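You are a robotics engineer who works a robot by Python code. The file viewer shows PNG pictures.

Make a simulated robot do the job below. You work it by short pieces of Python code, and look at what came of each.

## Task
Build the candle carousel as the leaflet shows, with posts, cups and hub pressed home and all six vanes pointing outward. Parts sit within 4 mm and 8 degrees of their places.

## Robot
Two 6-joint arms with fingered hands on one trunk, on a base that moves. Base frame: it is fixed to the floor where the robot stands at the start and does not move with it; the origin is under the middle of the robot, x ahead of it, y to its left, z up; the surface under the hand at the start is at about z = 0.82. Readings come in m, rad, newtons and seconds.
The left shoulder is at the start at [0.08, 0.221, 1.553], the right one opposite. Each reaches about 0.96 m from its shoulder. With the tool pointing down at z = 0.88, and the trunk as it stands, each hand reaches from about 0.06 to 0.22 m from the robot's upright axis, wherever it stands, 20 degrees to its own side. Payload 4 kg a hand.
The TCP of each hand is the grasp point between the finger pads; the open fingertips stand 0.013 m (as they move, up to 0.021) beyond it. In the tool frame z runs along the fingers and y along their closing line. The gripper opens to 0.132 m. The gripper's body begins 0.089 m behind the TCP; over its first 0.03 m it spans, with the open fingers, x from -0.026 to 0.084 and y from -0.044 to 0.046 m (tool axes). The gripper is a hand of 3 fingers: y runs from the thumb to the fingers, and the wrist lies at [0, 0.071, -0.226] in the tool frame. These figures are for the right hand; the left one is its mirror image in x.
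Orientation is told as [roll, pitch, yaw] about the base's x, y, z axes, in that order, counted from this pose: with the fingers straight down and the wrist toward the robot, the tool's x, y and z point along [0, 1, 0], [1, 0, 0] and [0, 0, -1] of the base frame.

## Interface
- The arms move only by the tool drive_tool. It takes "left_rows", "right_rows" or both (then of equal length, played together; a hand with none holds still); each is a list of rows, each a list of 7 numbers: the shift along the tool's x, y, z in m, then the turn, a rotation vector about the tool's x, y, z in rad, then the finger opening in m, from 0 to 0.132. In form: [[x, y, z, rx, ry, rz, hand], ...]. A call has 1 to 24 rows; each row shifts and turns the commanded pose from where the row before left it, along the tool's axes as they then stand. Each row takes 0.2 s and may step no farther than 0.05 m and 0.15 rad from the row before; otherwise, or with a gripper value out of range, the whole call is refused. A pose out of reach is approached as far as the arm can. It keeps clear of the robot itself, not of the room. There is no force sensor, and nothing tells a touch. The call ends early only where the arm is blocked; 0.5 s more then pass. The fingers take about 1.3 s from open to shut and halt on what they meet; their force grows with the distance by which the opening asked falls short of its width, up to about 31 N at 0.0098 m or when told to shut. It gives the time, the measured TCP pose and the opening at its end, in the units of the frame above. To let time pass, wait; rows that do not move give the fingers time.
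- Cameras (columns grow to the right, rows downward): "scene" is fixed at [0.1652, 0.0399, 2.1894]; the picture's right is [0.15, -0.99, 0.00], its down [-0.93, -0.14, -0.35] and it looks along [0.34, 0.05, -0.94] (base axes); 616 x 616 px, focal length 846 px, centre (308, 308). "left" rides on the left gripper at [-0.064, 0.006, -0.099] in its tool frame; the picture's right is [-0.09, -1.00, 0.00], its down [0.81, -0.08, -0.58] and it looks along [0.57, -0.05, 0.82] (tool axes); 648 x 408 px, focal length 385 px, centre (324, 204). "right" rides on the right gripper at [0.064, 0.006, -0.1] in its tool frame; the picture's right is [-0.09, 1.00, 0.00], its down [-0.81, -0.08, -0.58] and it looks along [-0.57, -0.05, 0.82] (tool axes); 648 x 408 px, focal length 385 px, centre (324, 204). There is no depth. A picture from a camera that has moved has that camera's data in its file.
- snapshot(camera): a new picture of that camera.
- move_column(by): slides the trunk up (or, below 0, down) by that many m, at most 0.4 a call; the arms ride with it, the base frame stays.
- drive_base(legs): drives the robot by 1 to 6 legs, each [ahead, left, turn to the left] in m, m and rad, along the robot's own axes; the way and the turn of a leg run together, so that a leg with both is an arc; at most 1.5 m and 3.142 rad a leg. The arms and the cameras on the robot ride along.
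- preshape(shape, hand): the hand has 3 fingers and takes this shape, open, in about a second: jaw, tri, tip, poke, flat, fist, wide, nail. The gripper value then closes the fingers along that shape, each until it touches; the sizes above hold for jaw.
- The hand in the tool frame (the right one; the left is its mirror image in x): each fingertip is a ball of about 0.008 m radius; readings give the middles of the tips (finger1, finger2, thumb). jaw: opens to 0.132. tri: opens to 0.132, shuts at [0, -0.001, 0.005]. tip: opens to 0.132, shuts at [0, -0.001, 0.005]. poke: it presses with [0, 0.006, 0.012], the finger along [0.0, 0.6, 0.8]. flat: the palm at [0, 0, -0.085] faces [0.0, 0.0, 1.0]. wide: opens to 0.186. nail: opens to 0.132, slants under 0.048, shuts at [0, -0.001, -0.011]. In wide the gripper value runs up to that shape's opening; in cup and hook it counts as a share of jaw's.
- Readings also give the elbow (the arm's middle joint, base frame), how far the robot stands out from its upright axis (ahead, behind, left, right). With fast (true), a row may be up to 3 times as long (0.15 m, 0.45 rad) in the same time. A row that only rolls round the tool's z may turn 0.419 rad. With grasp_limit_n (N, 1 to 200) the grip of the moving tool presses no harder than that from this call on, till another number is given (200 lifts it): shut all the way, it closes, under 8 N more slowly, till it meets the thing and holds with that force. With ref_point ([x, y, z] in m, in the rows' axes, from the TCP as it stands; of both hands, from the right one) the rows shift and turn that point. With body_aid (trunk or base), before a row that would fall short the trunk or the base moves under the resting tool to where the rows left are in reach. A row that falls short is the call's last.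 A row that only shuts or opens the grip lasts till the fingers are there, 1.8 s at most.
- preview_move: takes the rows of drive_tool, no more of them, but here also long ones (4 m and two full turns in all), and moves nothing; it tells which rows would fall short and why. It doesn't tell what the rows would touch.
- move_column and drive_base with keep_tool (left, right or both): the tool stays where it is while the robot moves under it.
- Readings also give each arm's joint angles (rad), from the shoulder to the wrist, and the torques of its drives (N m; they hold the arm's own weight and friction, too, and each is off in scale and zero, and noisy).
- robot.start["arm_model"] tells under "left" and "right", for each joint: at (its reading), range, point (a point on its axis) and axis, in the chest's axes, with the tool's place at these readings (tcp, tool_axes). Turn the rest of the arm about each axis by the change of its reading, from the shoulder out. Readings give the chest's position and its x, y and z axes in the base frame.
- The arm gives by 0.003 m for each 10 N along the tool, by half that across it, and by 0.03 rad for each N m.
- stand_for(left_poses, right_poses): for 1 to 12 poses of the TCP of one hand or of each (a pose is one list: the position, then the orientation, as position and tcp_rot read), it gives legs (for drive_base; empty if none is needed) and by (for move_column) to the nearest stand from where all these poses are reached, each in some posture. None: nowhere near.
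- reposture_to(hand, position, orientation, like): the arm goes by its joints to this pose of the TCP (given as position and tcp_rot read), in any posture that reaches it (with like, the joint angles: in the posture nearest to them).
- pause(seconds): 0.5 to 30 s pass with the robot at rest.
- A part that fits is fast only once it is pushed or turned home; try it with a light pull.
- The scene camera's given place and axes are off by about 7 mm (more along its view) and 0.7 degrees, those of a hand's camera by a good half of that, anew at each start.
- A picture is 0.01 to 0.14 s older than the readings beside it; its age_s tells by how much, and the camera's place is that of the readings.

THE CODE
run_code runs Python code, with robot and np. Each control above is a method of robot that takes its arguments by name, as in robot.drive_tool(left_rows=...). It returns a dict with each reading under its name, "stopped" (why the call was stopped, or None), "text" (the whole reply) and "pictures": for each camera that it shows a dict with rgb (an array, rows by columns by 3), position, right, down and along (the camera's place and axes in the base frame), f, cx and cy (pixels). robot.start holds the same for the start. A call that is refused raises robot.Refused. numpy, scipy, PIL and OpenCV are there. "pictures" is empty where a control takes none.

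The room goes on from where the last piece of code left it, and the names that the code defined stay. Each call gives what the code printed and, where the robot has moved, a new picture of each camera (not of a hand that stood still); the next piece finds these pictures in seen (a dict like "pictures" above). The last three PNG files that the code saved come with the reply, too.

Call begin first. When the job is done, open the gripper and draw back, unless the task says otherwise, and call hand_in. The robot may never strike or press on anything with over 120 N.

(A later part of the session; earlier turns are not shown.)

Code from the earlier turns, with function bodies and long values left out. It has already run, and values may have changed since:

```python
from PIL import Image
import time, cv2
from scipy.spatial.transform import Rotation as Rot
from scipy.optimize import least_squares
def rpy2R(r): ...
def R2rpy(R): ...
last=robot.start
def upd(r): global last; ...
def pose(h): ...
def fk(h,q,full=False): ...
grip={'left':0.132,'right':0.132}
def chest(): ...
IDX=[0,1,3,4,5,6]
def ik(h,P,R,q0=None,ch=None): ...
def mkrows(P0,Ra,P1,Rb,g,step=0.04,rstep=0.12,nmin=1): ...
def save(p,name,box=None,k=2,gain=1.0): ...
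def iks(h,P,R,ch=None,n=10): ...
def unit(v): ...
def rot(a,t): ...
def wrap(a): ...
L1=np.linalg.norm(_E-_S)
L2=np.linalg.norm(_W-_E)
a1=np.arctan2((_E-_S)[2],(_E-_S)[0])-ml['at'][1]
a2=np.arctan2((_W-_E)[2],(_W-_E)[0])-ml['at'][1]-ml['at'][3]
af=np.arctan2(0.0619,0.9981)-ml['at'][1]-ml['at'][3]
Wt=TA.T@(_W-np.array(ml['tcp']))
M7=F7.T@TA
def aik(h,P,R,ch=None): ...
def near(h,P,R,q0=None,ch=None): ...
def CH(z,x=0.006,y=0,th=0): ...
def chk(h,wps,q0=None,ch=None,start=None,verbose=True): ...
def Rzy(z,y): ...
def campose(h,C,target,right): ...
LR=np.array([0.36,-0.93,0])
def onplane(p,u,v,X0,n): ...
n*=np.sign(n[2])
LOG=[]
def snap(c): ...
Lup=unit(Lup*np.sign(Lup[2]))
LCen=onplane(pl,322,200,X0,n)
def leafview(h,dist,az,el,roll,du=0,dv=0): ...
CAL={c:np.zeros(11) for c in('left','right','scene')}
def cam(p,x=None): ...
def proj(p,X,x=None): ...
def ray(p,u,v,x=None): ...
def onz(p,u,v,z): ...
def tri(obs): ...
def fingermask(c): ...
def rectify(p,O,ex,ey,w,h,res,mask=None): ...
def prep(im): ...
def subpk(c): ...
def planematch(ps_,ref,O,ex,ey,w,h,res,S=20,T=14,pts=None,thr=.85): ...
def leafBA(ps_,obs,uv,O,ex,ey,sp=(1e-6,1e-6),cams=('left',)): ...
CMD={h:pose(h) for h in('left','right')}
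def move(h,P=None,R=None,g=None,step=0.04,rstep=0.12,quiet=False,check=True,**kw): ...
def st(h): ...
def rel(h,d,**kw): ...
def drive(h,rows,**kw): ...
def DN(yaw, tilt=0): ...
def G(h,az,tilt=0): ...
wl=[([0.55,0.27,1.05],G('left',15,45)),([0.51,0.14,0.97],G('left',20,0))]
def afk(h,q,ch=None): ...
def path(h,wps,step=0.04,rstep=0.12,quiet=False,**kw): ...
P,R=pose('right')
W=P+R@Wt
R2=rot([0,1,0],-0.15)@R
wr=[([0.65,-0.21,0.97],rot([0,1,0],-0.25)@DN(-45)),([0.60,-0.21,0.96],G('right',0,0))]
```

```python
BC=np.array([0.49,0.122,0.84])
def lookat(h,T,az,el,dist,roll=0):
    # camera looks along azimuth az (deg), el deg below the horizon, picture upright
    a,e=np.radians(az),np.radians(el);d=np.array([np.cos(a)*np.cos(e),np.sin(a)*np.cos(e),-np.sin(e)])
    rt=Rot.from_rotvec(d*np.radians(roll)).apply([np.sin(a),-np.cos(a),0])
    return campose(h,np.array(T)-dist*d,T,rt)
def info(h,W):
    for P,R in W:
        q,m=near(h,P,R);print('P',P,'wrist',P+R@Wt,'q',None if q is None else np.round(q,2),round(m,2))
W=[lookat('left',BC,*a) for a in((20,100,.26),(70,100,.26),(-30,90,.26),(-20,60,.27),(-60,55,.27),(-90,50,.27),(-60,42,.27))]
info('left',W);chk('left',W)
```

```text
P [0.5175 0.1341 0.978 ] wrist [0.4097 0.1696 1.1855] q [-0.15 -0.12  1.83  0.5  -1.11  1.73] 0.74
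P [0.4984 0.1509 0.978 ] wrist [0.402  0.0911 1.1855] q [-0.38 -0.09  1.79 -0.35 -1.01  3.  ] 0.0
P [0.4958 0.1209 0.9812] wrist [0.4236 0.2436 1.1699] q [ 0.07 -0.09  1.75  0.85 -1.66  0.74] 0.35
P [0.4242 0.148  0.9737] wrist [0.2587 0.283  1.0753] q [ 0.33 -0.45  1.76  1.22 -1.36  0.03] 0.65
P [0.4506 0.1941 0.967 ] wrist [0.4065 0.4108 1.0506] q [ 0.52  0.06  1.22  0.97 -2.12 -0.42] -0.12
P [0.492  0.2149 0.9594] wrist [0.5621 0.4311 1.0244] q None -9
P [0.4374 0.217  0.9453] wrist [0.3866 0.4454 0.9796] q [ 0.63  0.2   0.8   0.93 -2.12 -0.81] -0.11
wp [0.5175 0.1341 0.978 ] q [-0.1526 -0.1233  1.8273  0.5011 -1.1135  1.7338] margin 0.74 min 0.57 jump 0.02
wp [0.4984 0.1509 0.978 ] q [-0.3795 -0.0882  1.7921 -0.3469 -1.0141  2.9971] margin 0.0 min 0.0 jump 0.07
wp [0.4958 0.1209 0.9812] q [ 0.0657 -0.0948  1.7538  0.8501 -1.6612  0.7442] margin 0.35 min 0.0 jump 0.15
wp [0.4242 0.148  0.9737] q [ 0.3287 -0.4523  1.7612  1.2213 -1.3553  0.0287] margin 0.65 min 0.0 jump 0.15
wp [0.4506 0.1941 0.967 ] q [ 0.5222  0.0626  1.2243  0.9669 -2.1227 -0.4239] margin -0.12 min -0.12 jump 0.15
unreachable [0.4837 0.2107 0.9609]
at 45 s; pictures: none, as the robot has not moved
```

```python
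TZ=0.82
def seg(a,b,r,n): return np.c_[np.linspace(a,b,n),np.full(n,r)]
def handsph(h,g):
    s=1 if h=='right' else -1;y=g/2+0.0085;yk=0.6*y+0.022
    o=[]
    for x,sg in((.012,1),(-.012,1),(0,-1)):
        o+=[seg([x,sg*y,.005],[x,sg*y,-.02],.0095,4),seg([x,sg*y,-.02],[x,sg*yk,-.05],.012,4),seg([x,sg*yk,-.05],[x,sg*.03,-.09],.014,4)]
    o+=[seg([0,0,-.115],[0,0,-.14],.042,2),seg([s*.064,.006,-.108],[s*.04,.006,-.13],.022,2),seg([0,0,-.14],Wt,.04,5),np.array([[*Wt,.06]])]
    return np.vstack(o)
def robsph(h,P,R,q,g,ch=None):
    H=handsph(h,g);H=np.c_[P+H[:,:3]@R.T,H[:,3]]
    _,_,E,W=afk(h,q,ch);cp,cR=ch if ch is not None else chest()
    S=cp+cR@np.array([0.0741,.2209*(1 if h=='left' else -1),0])
    return np.vstack([H,seg(W,E,.055,8),seg(E,S,.065,7)])
OB={}  # name: (x,y,r,z0,z1) upright cylinders
OB.update(pillar=(0.93,-0.45,0.17,0,2.2),base=(.49,.122,.105,.82,.845),bearing=(.49,.122,.01,.82,.872),hub=(.49,-.105,.04,.82,.86),disc=(.806,-.097,.055,.82,.885),spindle=(.806,-.097,.005,.82,1.05),
 post1=(.734,.024,.012,.82,1.0),post2=(.752,-.022,.012,.82,1.0),man=(.673,-.262,.015,.82,.88),tree=(.6,-.296,.017,.82,.89),cupA=(.87,.067,.02,.82,.855),cupB=(.926,.015,.02,.82,.855),cupC=(.937,-.11,.02,.82,.855),cupD=(.58,.31,.02,.82,.855))
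for i in range(4): OB['candle%d'%i]=(*(np.array([.649,-.014])+(np.array([.706,-.162])-[.649,-.014])*i/3),.008,.82,.925)
for i in range(6): OB['vane%d'%i]=(*(np.array([.547,.405])-i*np.array([.0455,.0178])),.05,.82,.86)
for i in range(7): OB['beam%d'%i]=(*(np.array([.647,.183])+(i-3)*.027*LR[:2]),.02,.82,.85)
LO=LCen+0.0104*n
def clear(S,skip=(),table=True):
    d={}
    if table: d['table']=np.min(np.where(S[:,0]*.93+S[:,1]*.36+S[:,3]>.34,S[:,2]-S[:,3]-TZ,9))
    v=S[:,:3]-LO;a=np.maximum(np.abs(v@LR)-.215,0);b=np.maximum(np.abs(v@Lup)-.16,0);c=v@n
    d['leaflet']=np.min(np.sqrt(a*a+b*b+c*c)-S[:,3])
    for k,(x,y,r,z0,z1) in OB.items():
        if any(k.startswith(s) for s in skip): continue
        dr=np.hypot(S[:,0]-x,S[:,1]-y)-r;dz=np.maximum(z0-S[:,2],S[:,2]-z1)
        d[k]=np.min(np.hypot(np.maximum(dr,0),np.maximum(dz,0))+np.minimum(np.maximum(dr,dz),0)-S[:,3])
    return d
def other(h): return 'left' if h=='right' else 'right'
def cursph(h): 
    q,_=near(h,*CMD[h]);q=np.array(last[h+'_joint angles'])[IDX] if q is None else q
    return robsph(h,*CMD[h],q,last[h+'_opening'])
def sdist(A,B): return np.min(np.linalg.norm(A[:,None,:3]-B[None,:,:3],axis=-1)-A[:,None,3]-B[None,:,3])
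def ev(h,P,R,q=None,g=None,skip=(),B=None,ch=None):
    q,m=near(h,P,R,q,ch)
    if q is None: return None,-9,(-9,'reach')
    S=robsph(h,P,R,q,grip[h] if g is None else g,ch);d=clear(S,skip)
    if B is not False: d['other']=sdist(S,cursph(other(h)) if B is None else B)
    k=min(d,key=d.get);return q,m,(round(float(d[k]),3),k)
def chk(h,wps,q0=None,ch=None,start=None,verbose=True,skip=(),g=None,N=12,full=False):
    P0,Ra=CMD[h] if start is None else start
    q=np.array(last[h+'_joint angles'])[IDX] if q0 is None else q0;mm=9;jump=0;cl=(9,'');B=cursph(other(h))
    for P,R in wps:
        P=np.array(P,float);rv=Rot.from_matrix(Ra.T@R).as_rotvec();c1=(9,'')
        for t in np.linspace(0,1,N+1)[1:]:
            q1,m,c=ev(h,P0+(P-P0)*t,Ra@Rot.from_rotvec(rv*t).as_matrix(),q,g,skip,B,ch)
            if q1 is None:
                if verbose: print('unreachable',P0+(P-P0)*t)
                return (-9,c,9) if full else -9
            jump=max(jump,np.abs(q1-q).max());q=q1;mm=min(mm,m);c1=min(c1,c)
        cl=min(cl,c1)
        if verbose: print('wp',P,'q',np.round(q,2),'margin',round(m,2),'min',round(mm,2),'jump',round(jump,2),'clear',c1)
        P0,Ra=P,R
    return (mm,cl,jump) if full else mm
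def go(h,wps,skip=(),minc=0.008,verbose=False,**kw):
    mm,cl,jump=chk(h,wps,verbose=verbose,skip=skip,full=True,N=12 if len(wps)<6 else 4)
    if mm<0.02 or cl[0]<minc or jump>0.8:
        chk(h,wps,skip=skip);raise Exception('plan refused: margin %.2f clear %s jump %.2f'%(mm,cl,jump))
    return path(h,wps,**kw)
def jplan(h,P,R,q1=None,q0=None):
    q0=near(h,*CMD[h])[0] if q0 is None else q0;q1=near(h,P,R,q0)[0] if q1 is None else q1
    N=int(np.abs(q1-q0).max()/.09)+2
    return [afk(h,q0+(q1-q0)*t)[:2] for t in np.linspace(0,1,N)[1:-1]]+[(np.array(P),R)]
def bestroll(h,T,az,el,dist,rolls=range(-180,180,20),g=None,skip=()):
    for ro in rolls:
        P,R=lookat(h,T,az,el,dist,ro)
        for q,m in aik(h,P,R)[:2]:
            if m>0.05:
                print(ro,np.round(q,2),round(m,2),ev(h,P,R,q,g,skip)[2])
bestroll('left',BC,-70,30,.27)
```

```text
-180 [ 0.35 -0.25  1.73 -2.58  0.8  -0.19] 0.28 (0.049, 'vane5')
-160 [ 0.42 -0.32  1.7   1.04 -0.69  2.28] 0.72 (0.027, 'vane4')
-160 [ 0.42 -0.32  1.7  -2.1   0.69 -0.86] 0.76 (0.027, 'vane4')
-140 [ 0.52 -0.34  1.6   1.53 -0.84  1.58] 0.81 (0.01, 'vane4')
-140 [ 0.52 -0.34  1.6  -1.62  0.84 -1.56] 0.81 (0.01, 'vane4')
-120 [ 0.63 -0.29  1.43  1.75 -1.16  1.11] 0.84 (-0.002, 'vane4')
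-120 [ 0.63 -0.29  1.43 -1.4   1.16 -2.03] 0.84 (-0.002, 'vane4')
-100 [ 0.71 -0.18  1.2   1.79 -1.52  0.75] 0.49 (-0.008, 'vane3')
-100 [ 0.71 -0.18  1.2  -1.35  1.52 -2.39] 0.49 (-0.008, 'vane3')
-80 [ 0.75 -0.02  0.89  1.72 -1.83  0.38] 0.18 (-0.006, 'vane3')
-80 [ 0.75 -0.02  0.89 -1.42  1.83 -2.76] 0.18 (-0.006, 'vane3')
80 [ 0.42  0.41  0.74  0.26 -1.71 -2.11] 0.29 (-0.003, 'vane3')
100 [ 0.38  0.26  1.09  0.22 -1.64 -2.26] 0.37 (0.007, 'vane3')
120 [ 0.35  0.12  1.35  0.2  -1.49 -2.44] 0.51 (0.015, 'vane2')
140 [ 0.33 -0.01  1.55  0.23 -1.29 -2.64] 0.36 (0.033, 'vane2')
160 [ 0.33 -0.14  1.67  0.32 -1.04 -2.91] 0.09 (0.054, 'vane2')
at 45 s; pictures: none, as the robot has not moved
```

```python
def jgo(h,P,R,q1=None,**kw): return go(h,jplan(h,P,R,q1),**kw)
def look(h,T,az,el,dist,roll=0,**kw):
    jgo(h,*lookat(h,T,az,el,dist,roll),quiet=True,**kw);return snap(h)
BV=[]
for a in((20,100,.25),(55,100,.25),(-30,90,.25),(-20,60,.26),(10,50,.27),(-10,75,.25,0),(-70,50,.26,-180),(-70,32,.26,-170)):
    try: BV.append(look('left',BC,*a));print(a,BV[-1]['id'])
    except Exception as e: print(a,e)
def sheet(ps_,name,k=1,gain=1.3,cols=2,draw=None):
    ims=[]
    for p in ps_:
        im=cv2.resize(np.clip(p['rgb']*gain,0,255).astype(np.uint8),None,fx=k,fy=k,interpolation=cv2.INTER_CUBIC)
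        cv2.putText(im,str(p['id']),(5,22),0,.8,(255,255,0),2);ims.append(im)
    while len(ims)%cols: ims.append(ims[0]*0)
    Image.fromarray(np.vstack([np.hstack(ims[i:i+cols]) for i in range(0,len(ims),cols)])).save(name)
sheet(BV,'bv.png')
```

```text
(20, 100, 0.25) 9
(55, 100, 0.25) 10
(-30, 90, 0.25) 11
time_s: 55.8
left_position: [0.4333, 0.1454, 0.9651]
left_tcp_rot: [-1.116, -0.08, 1.169]
left_opening: 0.1318
left_shape: jaw
left_fingertips: [[-0.0123, 0.0736, 0.0047], [0.0119, 0.0743, 0.0044], [-0.0006, -0.0748, 0.0047]]
left_joint angles: [0.318, -0.431, 0.0, 1.733, 1.215, -1.356, 0.033]
left_joint torques: [-0.1, -1.14, -1.36, 7.63, 0.83, -0.22, 0.03]
left_elbow: [-0.0386, 0.1805, 1.1976]
left hand out of reach, approached as far as the arm can: row 8 (row 8: the arm would meet the robot's body; short by 0.003 m and 0.017 rad)
right_position: [0.5985, -0.2113, 0.9617]
right_tcp_rot: [-0.003, -0.004, -1.57]
right_opening: 0.1319
right_shape: jaw
right_fingertips: [[0.0122, 0.0743, 0.0054], [-0.0118, 0.0746, 0.0045], [-0.0002, -0.0746, 0.0044]]
right_joint angles: [0.115, 0.389, 0.0, 1.196, 0.691, -1.656, 1.491]
right_joint torques: [0.02, 17.49, -0.49, 6.42, 0.37, 0.11, 0.05]
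right_elbow: [0.2552, -0.2429, 1.2203]
left joints allow a turn about the tool's z of: [4.014, -0.524]
trunk travel left (down, up): [-0.806, 0.034]
robot x, y, heading: [0.0014, 0.0019, 0.001]
stands out: [0.688, 0.29, 0.344, 0.338]
chest position: [0.0035, 0.0, 1.5536]
chest axes: [[1.0, 0.0, -0.0019], [0.0, 1.0, 0.0001], [0.0019, -0.0001, 1.0]]
(-20, 60, 0.26) path fell short
(10, 50, 0.27) 12
(-10, 75, 0.25, 0) 13
wp [0.4822 0.1305 0.9877] q [ 0.02 -0.38  1.85  1.07 -1.    0.62] margin 0.72 min 0.72 jump 0.02 clear (0.102, 'bearing')
wp [0.5002 0.1352 1.0067] q [ 0.02 -0.37  1.85  1.16 -0.91  0.61] margin 0.72 min 0.71 jump 0.02 clear (0.118, 'bearing')
wp [0.5162 0.1429 1.0245] q [ 0.02 -0.36  1.85  1.24 -0.82  0.6 ] margin 0.71 min 0.71 jump 0.02 clear (0.133, 'bearing')
wp [0.5301 0.1533 1.0407] q [ 0.02 -0.36  1.85  1.33 -0.73  0.59] margin 0.71 min 0.71 jump 0.02 clear (0.149, 'bearing')
wp [0.5419 0.1658 1.0546] q [ 0.01 -0.35  1.85  1.42 -0.64  0.57] margin 0.71 min 0.71 jump 0.02 clear (0.16, 'base')
wp [0.5515 0.1799 1.0659] q [ 0.01 -0.34  1.85  1.51 -0.56  0.56] margin 0.71 min 0.71 jump 0.02 clear (0.169, 'base')
wp [0.559  0.1952 1.0743] q [ 0.01 -0.33  1.85  1.59 -0.47  0.55] margin 0.71 min 0.71 jump 0.02 clear (0.174, 'cupD')
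wp [0.5644 0.2111 1.0796] q [ 0.01 -0.33  1.85  1.68 -0.38  0.54] margin 0.71 min 0.71 jump 0.02 clear (0.174, 'cupD')
wp [0.5679 0.2268 1.0817] q [ 0.   -0.32  1.85  1.77 -0.29  0.53] margin 0.71 min 0.71 jump 0.02 clear (0.171, 'cupD')
wp [0.5694 0.2418 1.0806] q [ 0.   -0.31  1.85  1.86 -0.2   0.51] margin 0.71 min 0.71 jump 0.02 clear (0.166, 'cupD')
wp [0.5691 0.2556 1.0764] q [-0.   -0.3   1.85  1.94 -0.11  0.5 ] margin 0.71 min 0.71 jump 0.02 clear (0.16, 'vane1')
wp [0.567  0.2675 1.0695] q [-0.   -0.29  1.86  2.03 -0.02  0.49] margin 0.71 min 0.71 jump 0.02 clear (0.151, 'vane1')
wp [0.5634 0.2772 1.06  ] q [-0.01 -0.29  1.86  2.12  0.07  0.48] margin 0.71 min 0.71 jump 0.88 clear (0.14, 'vane1')
wp [0.5582 0.2842 1.0486] q [-0.01 -0.28  1.86  2.21  0.15  0.47] margin 0.66 min 0.66 jump 0.88 clear (0.13, 'vane2')
wp [0.5515 0.2881 1.0356] q [-0.01 -0.27  1.86  2.29  0.24  0.46] margin 0.57 min 0.57 jump 0.88 clear (0.119, 'vane2')
wp [0.5435 0.2889 1.0217] q [-0.01 -0.26  1.86  2.38  0.33  0.44] margin 0.48 min 0.48 jump 0.88 clear (0.109, 'vane2')
wp [0.5342 0.2864 1.0073] q [-0.02 -0.26  1.86  2.47  0.42  0.43] margin 0.39 min 0.39 jump 0.88 clear (0.101, 'vane2')
wp [0.5237 0.2806 0.9931] q [-0.02 -0.25  1.86  2.56  0.51  0.42] margin 0.3 min 0.3 jump 0.88 clear (0.092, 'vane3')
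wp [0.5121 0.2716 0.9798] q [-0.02 -0.24  1.86  2.65  0.6   0.41] margin 0.22 min 0.22 jump 0.88 clear (0.086, 'vane3')
wp [0.4994 0.2598 0.9678] q [-0.02 -0.23  1.86  2.73  0.69  0.4 ] margin 0.13 min 0.13 jump 0.88 clear (0.084, 'vane3')
wp [0.4857 0.2454 0.9576] q [-0.03 -0.23  1.86  2.82  0.78  0.38] margin 0.04 min 0.04 jump 0.88 clear (0.084, 'base')
wp [0.4711 0.2288 0.9497] q [-0.03 -0.22  1.86  2.91  0.87  0.37] margin -0.05 min -0.05 jump 0.88 clear (0.083, 'base')
wp [0.4556 0.2106 0.9445] q [-0.03 -0.21  1.86  3.    0.95  0.36] margin -0.13 min -0.13 jump 0.88 clear (0.084, 'base')
(-70, 50, 0.26, -180) plan refused: margin -0.13 clear (0.083, 'base') jump 0.84
(-70, 32, 0.26, -170) 14
at 69 s; pictures: scene, left, bv.png
```

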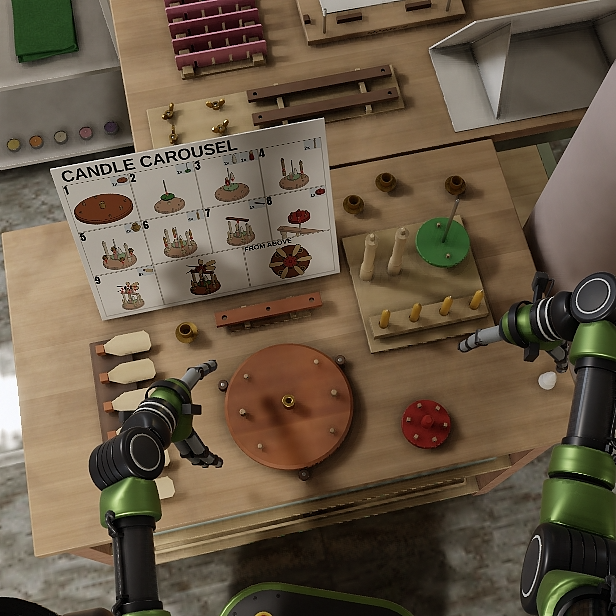

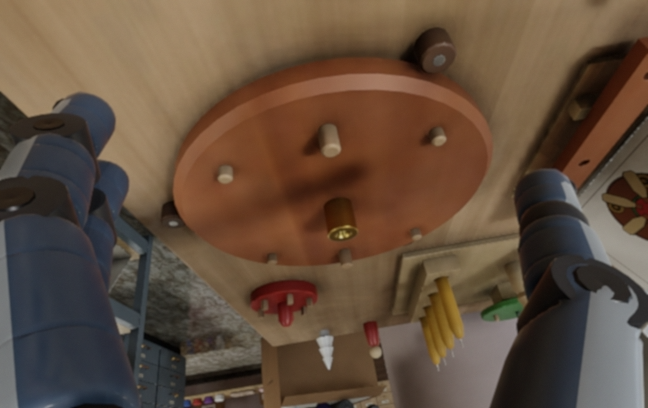

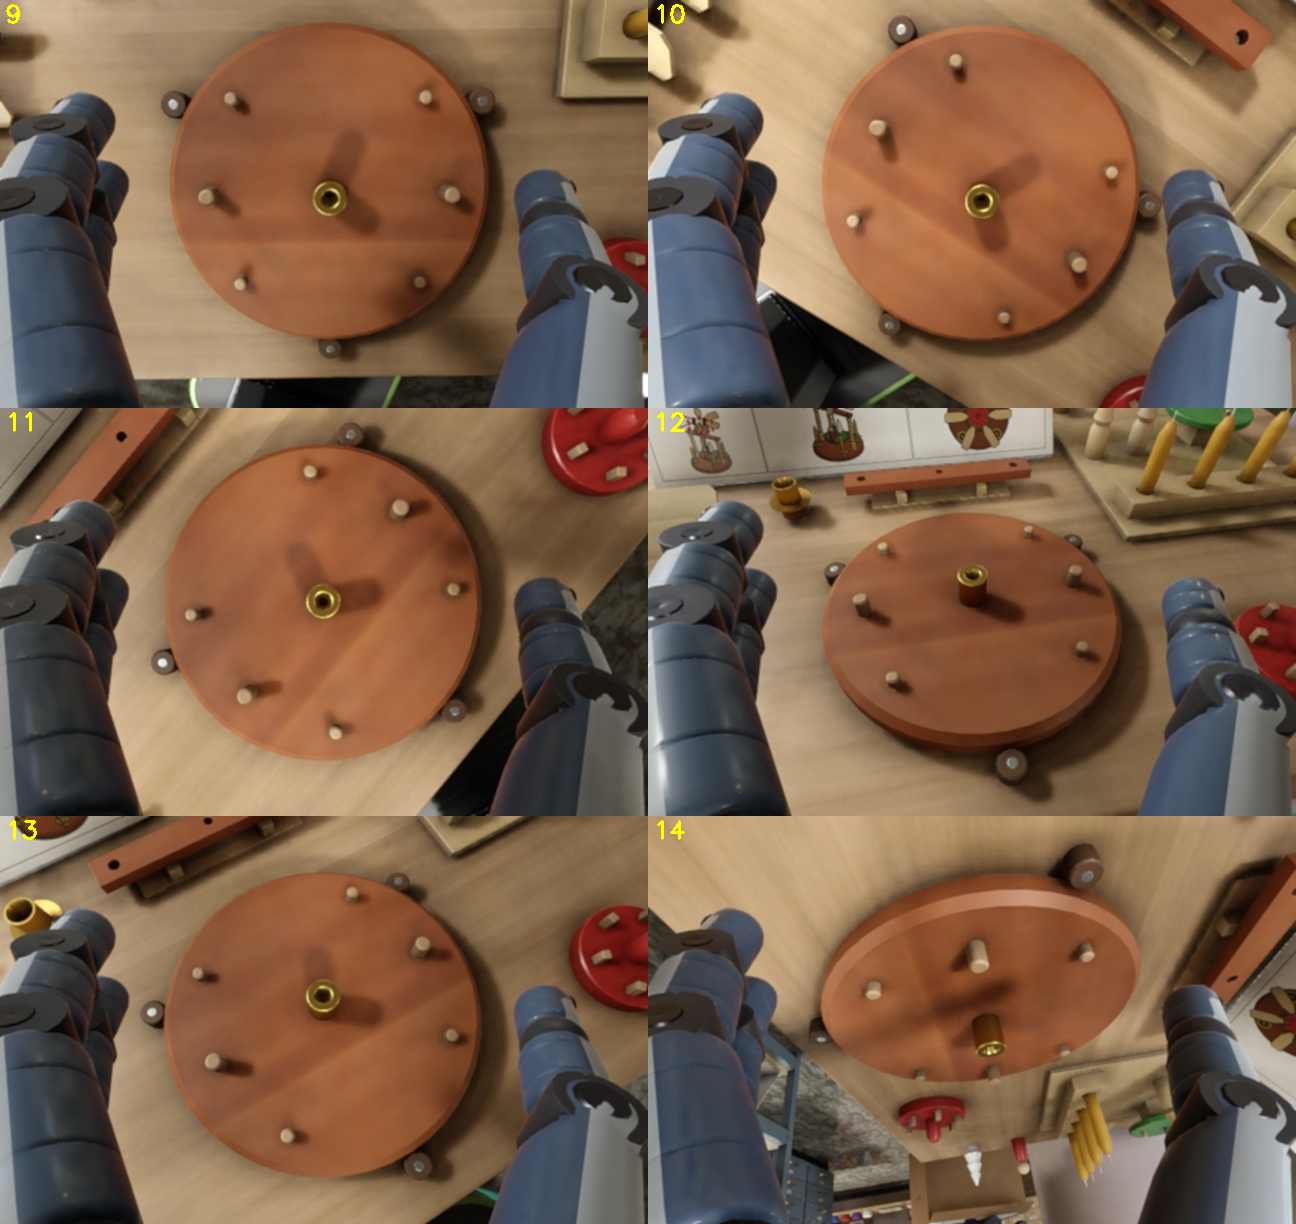

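```python
P,R=CMD['left']
go('left',[(P+[0.0,0.12,0.08],R)])
for a in((20,100,.25,0),(-10,100,.25,0),(60,90,.25,0),(50,60,.26,0),(30,50,.28,0),(100,32,.26,170),(120,45,.26,170)):
    P,R=lookat('right',BC,*a);print(a,[(np.round(q,2),round(m,2),ev('right',P,R,q)[2]) for q,m in aik('right',P,R)[:2]])
```

```text
left t 70.0 P [0.4452 0.3556 0.9917] err mm [-1.9 -1.5  1.9] mrad [-4. -2.  1.] open 0.1318 q [ 0.69 -0.18  1.88  0.78 -1.12  2.59] cz 1.5524
(20, 100, 0.25, 0) [(array([-0.59,  0.2 ,  1.43,  0.64, -1.19,  1.45]), 0.82, (0.102, 'bearing')), (array([-0.59,  0.2 ,  1.43, -2.5 ,  1.19, -1.69]), 0.36, (0.102, 'bearing'))]
(-10, 100, 0.25, 0) [(array([-0.7 ,  0.16,  1.48,  0.26, -0.91,  2.11]), 0.89, (0.102, 'bearing')), (array([-0.7 ,  0.16,  1.48, -2.88,  0.91, -1.03]), -0.02, (0.102, 'bearing'))]
(60, 90, 0.25, 0) [(array([-0.46,  0.22,  1.36,  0.85, -1.61,  0.68]), 0.4, (0.102, 'bearing')), (array([-0.46,  0.22,  1.36, -2.29,  1.61, -2.46]), 0.4, (0.102, 'bearing'))]
(50, 60, 0.26, 0) [(array([-0.3 , -0.15,  1.5 ,  1.23, -1.27,  0.1 ]), 0.73, (0.101, 'base')), (array([-0.3 , -0.15,  1.5 , -1.91,  1.27, -3.04]), -0.04, (0.101, 'base'))]
(30, 50, 0.28, 0) [(array([-0.61, -0.35,  1.56,  1.64, -0.61, -0.17]), 0.8, (0.105, 'base')), (array([-0.61, -0.35,  1.56, -1.5 ,  0.61,  2.97]), 0.03, (0.105, 'base'))]
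(100, 32, 0.26, 170) [(array([-0.29,  0.01,  1.46,  0.58, -0.65,  2.86]), 0.14, (0.044, 'hub')), (array([-0.29,  0.01,  1.46, -2.56,  0.65, -0.28]), 0.3, (0.044, 'hub'))]
(120, 45, 0.26, 170) [(array([-0.37,  0.17,  1.39,  0.52, -0.85,  2.62]), 0.38, (0.064, 'hub')), (array([-0.37,  0.17,  1.39, -2.62,  0.85, -0.52]), 0.24, (0.064, 'hub'))]
at 70 s; pictures: scene, left
```

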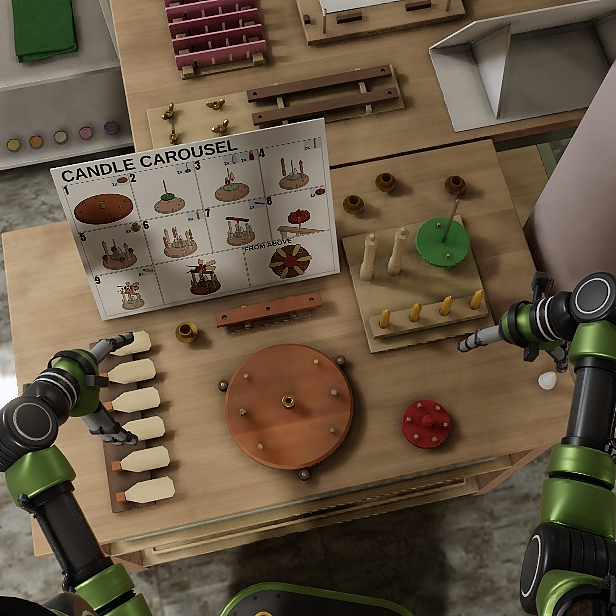

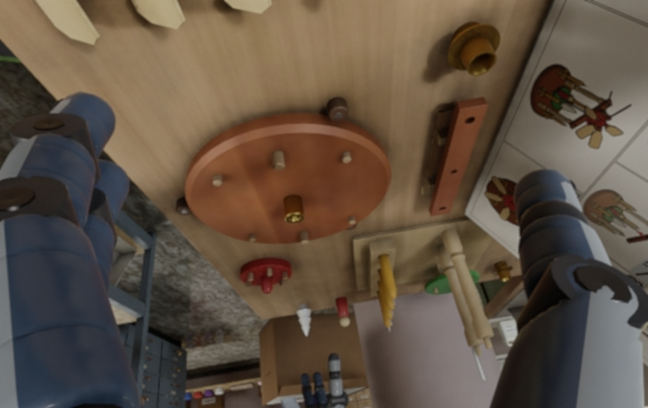

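```python
BV.append(snap('left'))
go('right',[([0.52,-0.1,0.99],G('right',0,10))])
BR=[]
for a in((120,45,.26,170),(100,34,.26,170),(-10,100,.25,0),(20,100,.22,0),(60,90,.25,0),(50,60,.26,0),(70,50,.27,0),(15,70,.25,0)):
    try: BR.append(look('right',BC,*a));print(a,BR[-1]['id'])
    except Exception as e: print(a,e)
sheet(BR,'br.png')
```

```text
right t 71.4 P [ 0.519  -0.1009  0.9907] err mm [-1.  -0.9  0.7] mrad [-0. -2. -1.] open 0.1319 q [-0.12  0.06  1.72  0.67 -1.52  1.68] cz 1.5522
(120, 45, 0.26, 170) 16
(100, 34, 0.26, 170) 17
(-10, 100, 0.25, 0) 18
(20, 100, 0.22, 0) 19
(60, 90, 0.25, 0) 20
(50, 60, 0.26, 0) 21
(70, 50, 0.27, 0) 22
(15, 70, 0.25, 0) 23
at 93 s; pictures: scene, right, br.png
```

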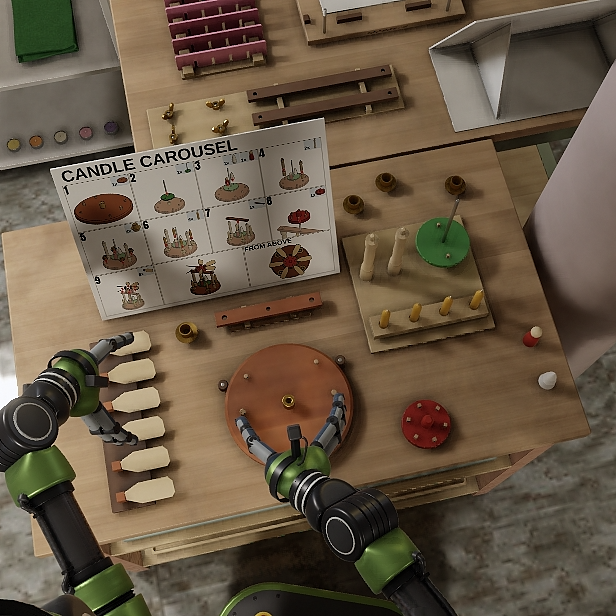

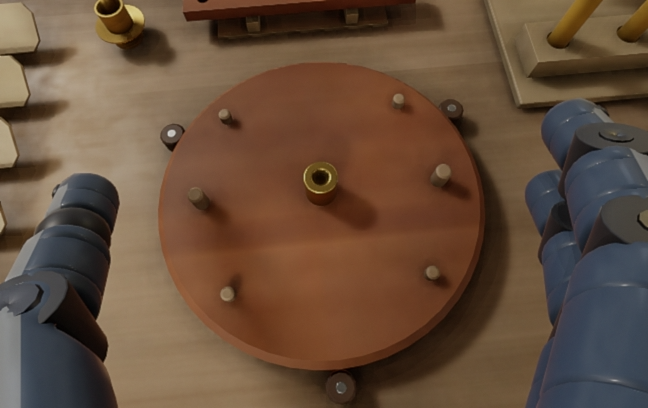

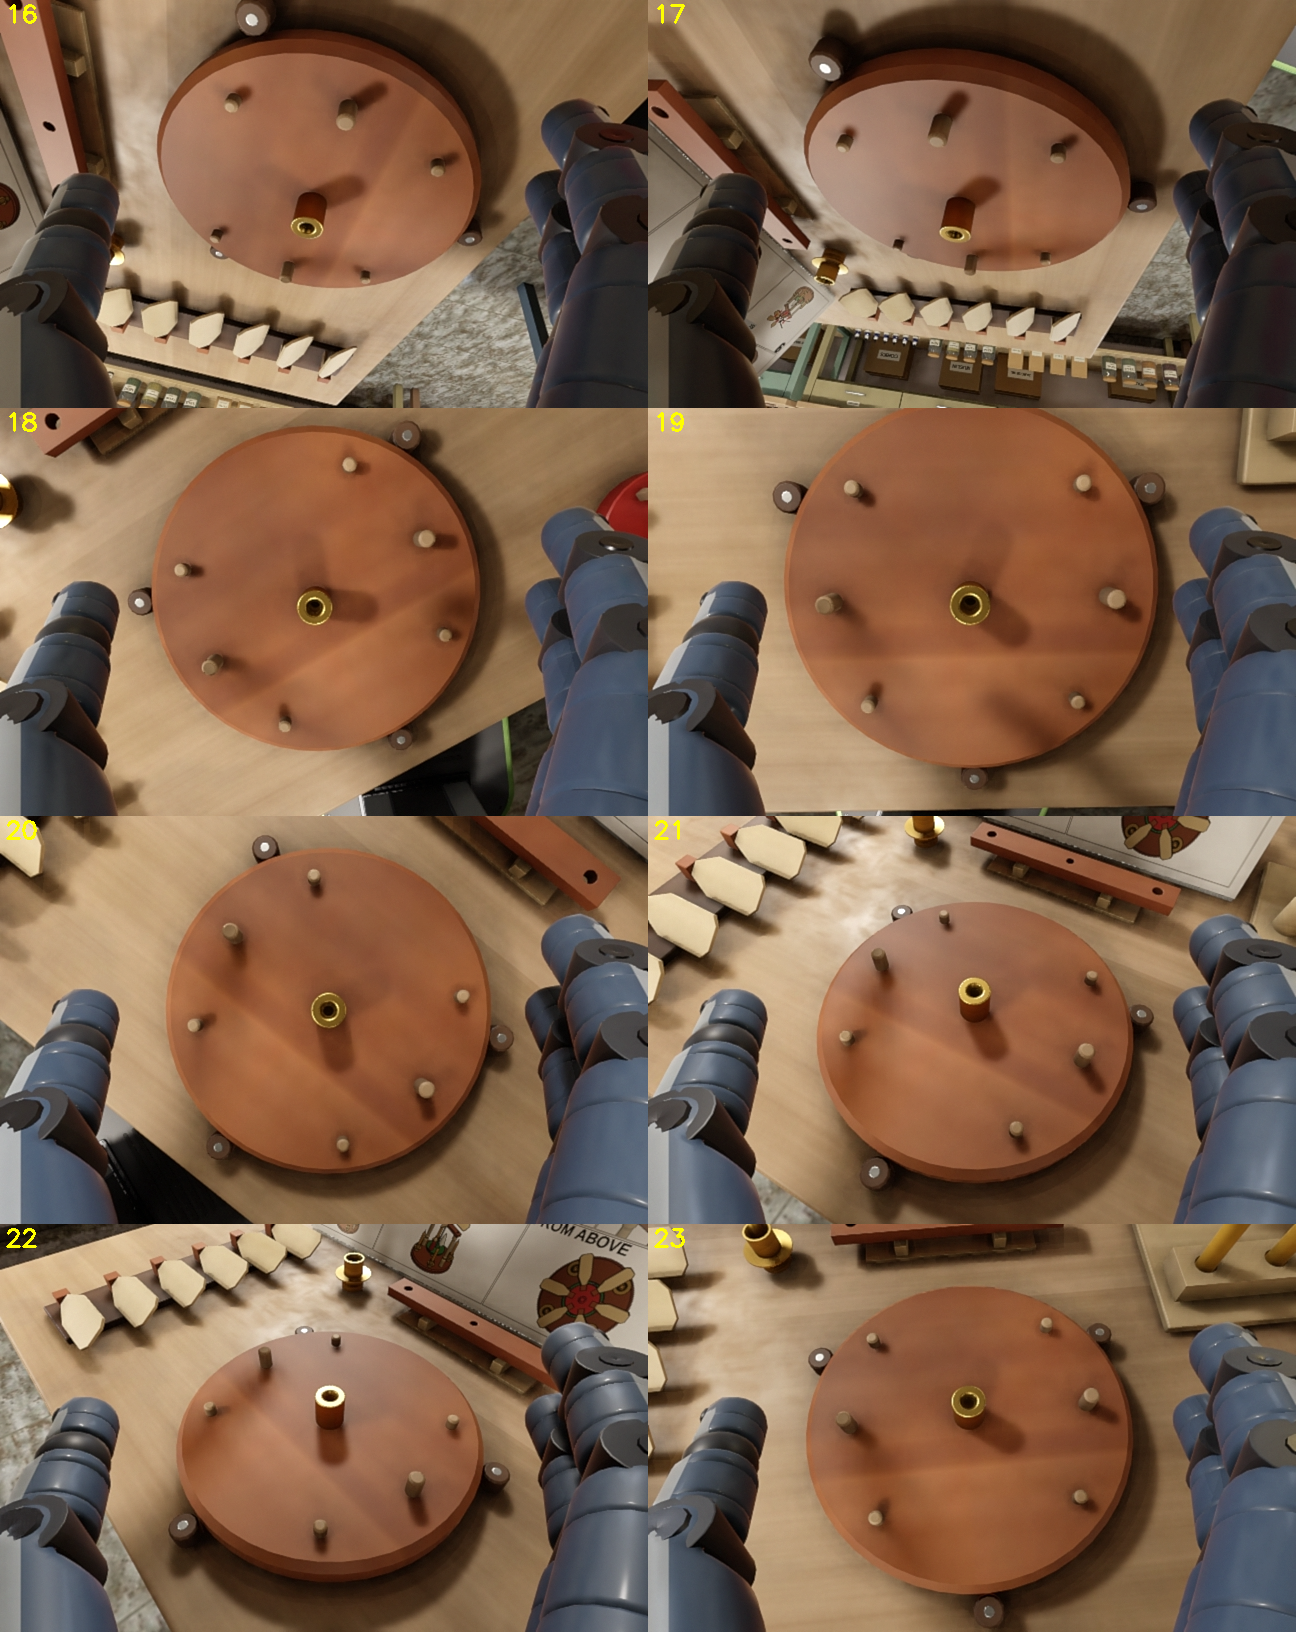

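```python
L=LOG
pk={'PL':[(9,206,196),(11,244,287),(12,212,191),(14,331,151),(19,178,195),(21,231,139),(22,264,129),(16,286,277)],
'PR':[(9,452,194),(11,400,100),(12,427,162),(19,468,191),(21,438,235),(22,416,254),(16,346,122),(17,290,139)],
'FL':[(9,231,99),(11,191,207),(14,439,139),(19,203,80),(21,296,99),(23,225,114)],
'FR':[(9,426,97),(11,310,63),(19,436,75),(21,443,160),(22,453,195),(16,231,105),(17,196,144)],
'NL':[(9,240,284),(11,336,325),(12,244,269),(14,225,179),(19,219,298),(21,197,220),(22,209,183)],
'NR':[(9,420,282),(11,454,181),(12,434,238),(19,430,294),(21,368,311),(22,320,302),(16,437,169),(17,411,157)],
'B':[(9,330,199),(11,323,193),(12,324,167),(14,342,233),(19,322,197),(21,326,174),(22,330,172),(16,307,227),(17,307,233)],
'SL':[(9,173,105),(11,162,255),(14,439,60),(19,139,88),(20,264,31),(23,172,133)],
'SR':[(9,483,101),(19,503,80),(16,251,19),(17,176,68),(22,498,248)],
'SN':[(9,330,349),(12,364,355),(19,326,371),(21,227,356),(22,182,301),(17,493,205)]}
def pointBA(pk,X0=None,fitcal=('left','right'),sp=(.0008,.001),spx=.6):
    names=list(pk);ids=sorted({o[0] for v in pk.values() for o in v});K=6*len(fitcal)
    X0=np.array([tri([(L[i],u,v) for i,u,v in pk[k]])[0] for k in names])
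    def un(x): return x[:K].reshape(-1,6),x[K:K+6*len(ids)].reshape(-1,6),x[K+6*len(ids):].reshape(-1,3)
    def f(x):
        c,dp,X=un(x);r=[]
        for j,k in enumerate(names):
            for i,u,v in pk[k]:
                q=dict(L[i]);q['dp']=dp[ids.index(i)]*np.repeat(sp,3)
                cc=np.r_[c[fitcal.index(q['cam'])],np.zeros(5)] if q['cam'] in fitcal else None
                r.append((proj(q,X[j],cc)-[u,v])/spx)
        return np.r_[np.concatenate(r),dp.ravel(),(c/np.repeat([.004,.007],3)).ravel()]
    s=least_squares(f,np.r_[np.concatenate([CAL[c][:6] for c in fitcal]) if K else [],np.zeros(6*len(ids)),X0.ravel()],x_scale='jac',loss='soft_l1',f_scale=2,max_nfev=15)
    c,dp,X=un(s.x);print('rms',np.sqrt(np.mean(s.fun**2)),c)
    return c,{i:dp[k]*np.repeat(sp,3) for k,i in enumerate(ids)},dict(zip(names,X))
c,dps,PT=pointBA(pk)
for k in PT: print(k,PT[k],np.linalg.norm(PT[k][:2]-PT['B'][:2]).round(4),np.degrees(np.arctan2(*(PT[k]-PT['B'])[1::-1])).round(1))
save(L[22],'a.png',(160,90,520,370),4,1.3);save(L[17],'b.png',(140,40,520,290),4,1.3)
```

```text
rms 0.6540622753763508 [[-0.0002  0.0019 -0.003  -0.0009  0.006  -0.0051]
 [ 0.0018 -0.0003  0.0028 -0.001  -0.0041  0.0028]]
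PL [0.4688 0.194  0.8557] 0.0753 110.5
PR [0.5219 0.0532 0.8566] 0.0752 -69.1
FL [0.5295 0.2002 0.8487] 0.0841 65.9
FR [0.5714 0.0893 0.8489] 0.0836 -24.1
NL [0.4188 0.1577 0.8496] 0.0836 155.8
NR [0.4611 0.0473 0.8499] 0.0834 -114.1
B [0.4951 0.1235 0.8655] 0.0 0.0
SL [0.5134 0.2376 0.8338] 0.1156 80.9
SR [0.5848 0.0507 0.8349] 0.1155 -39.1
SN [0.3874 0.0825 0.8345] 0.1152 -159.2
at 93 s; pictures: a.png, b.png
```

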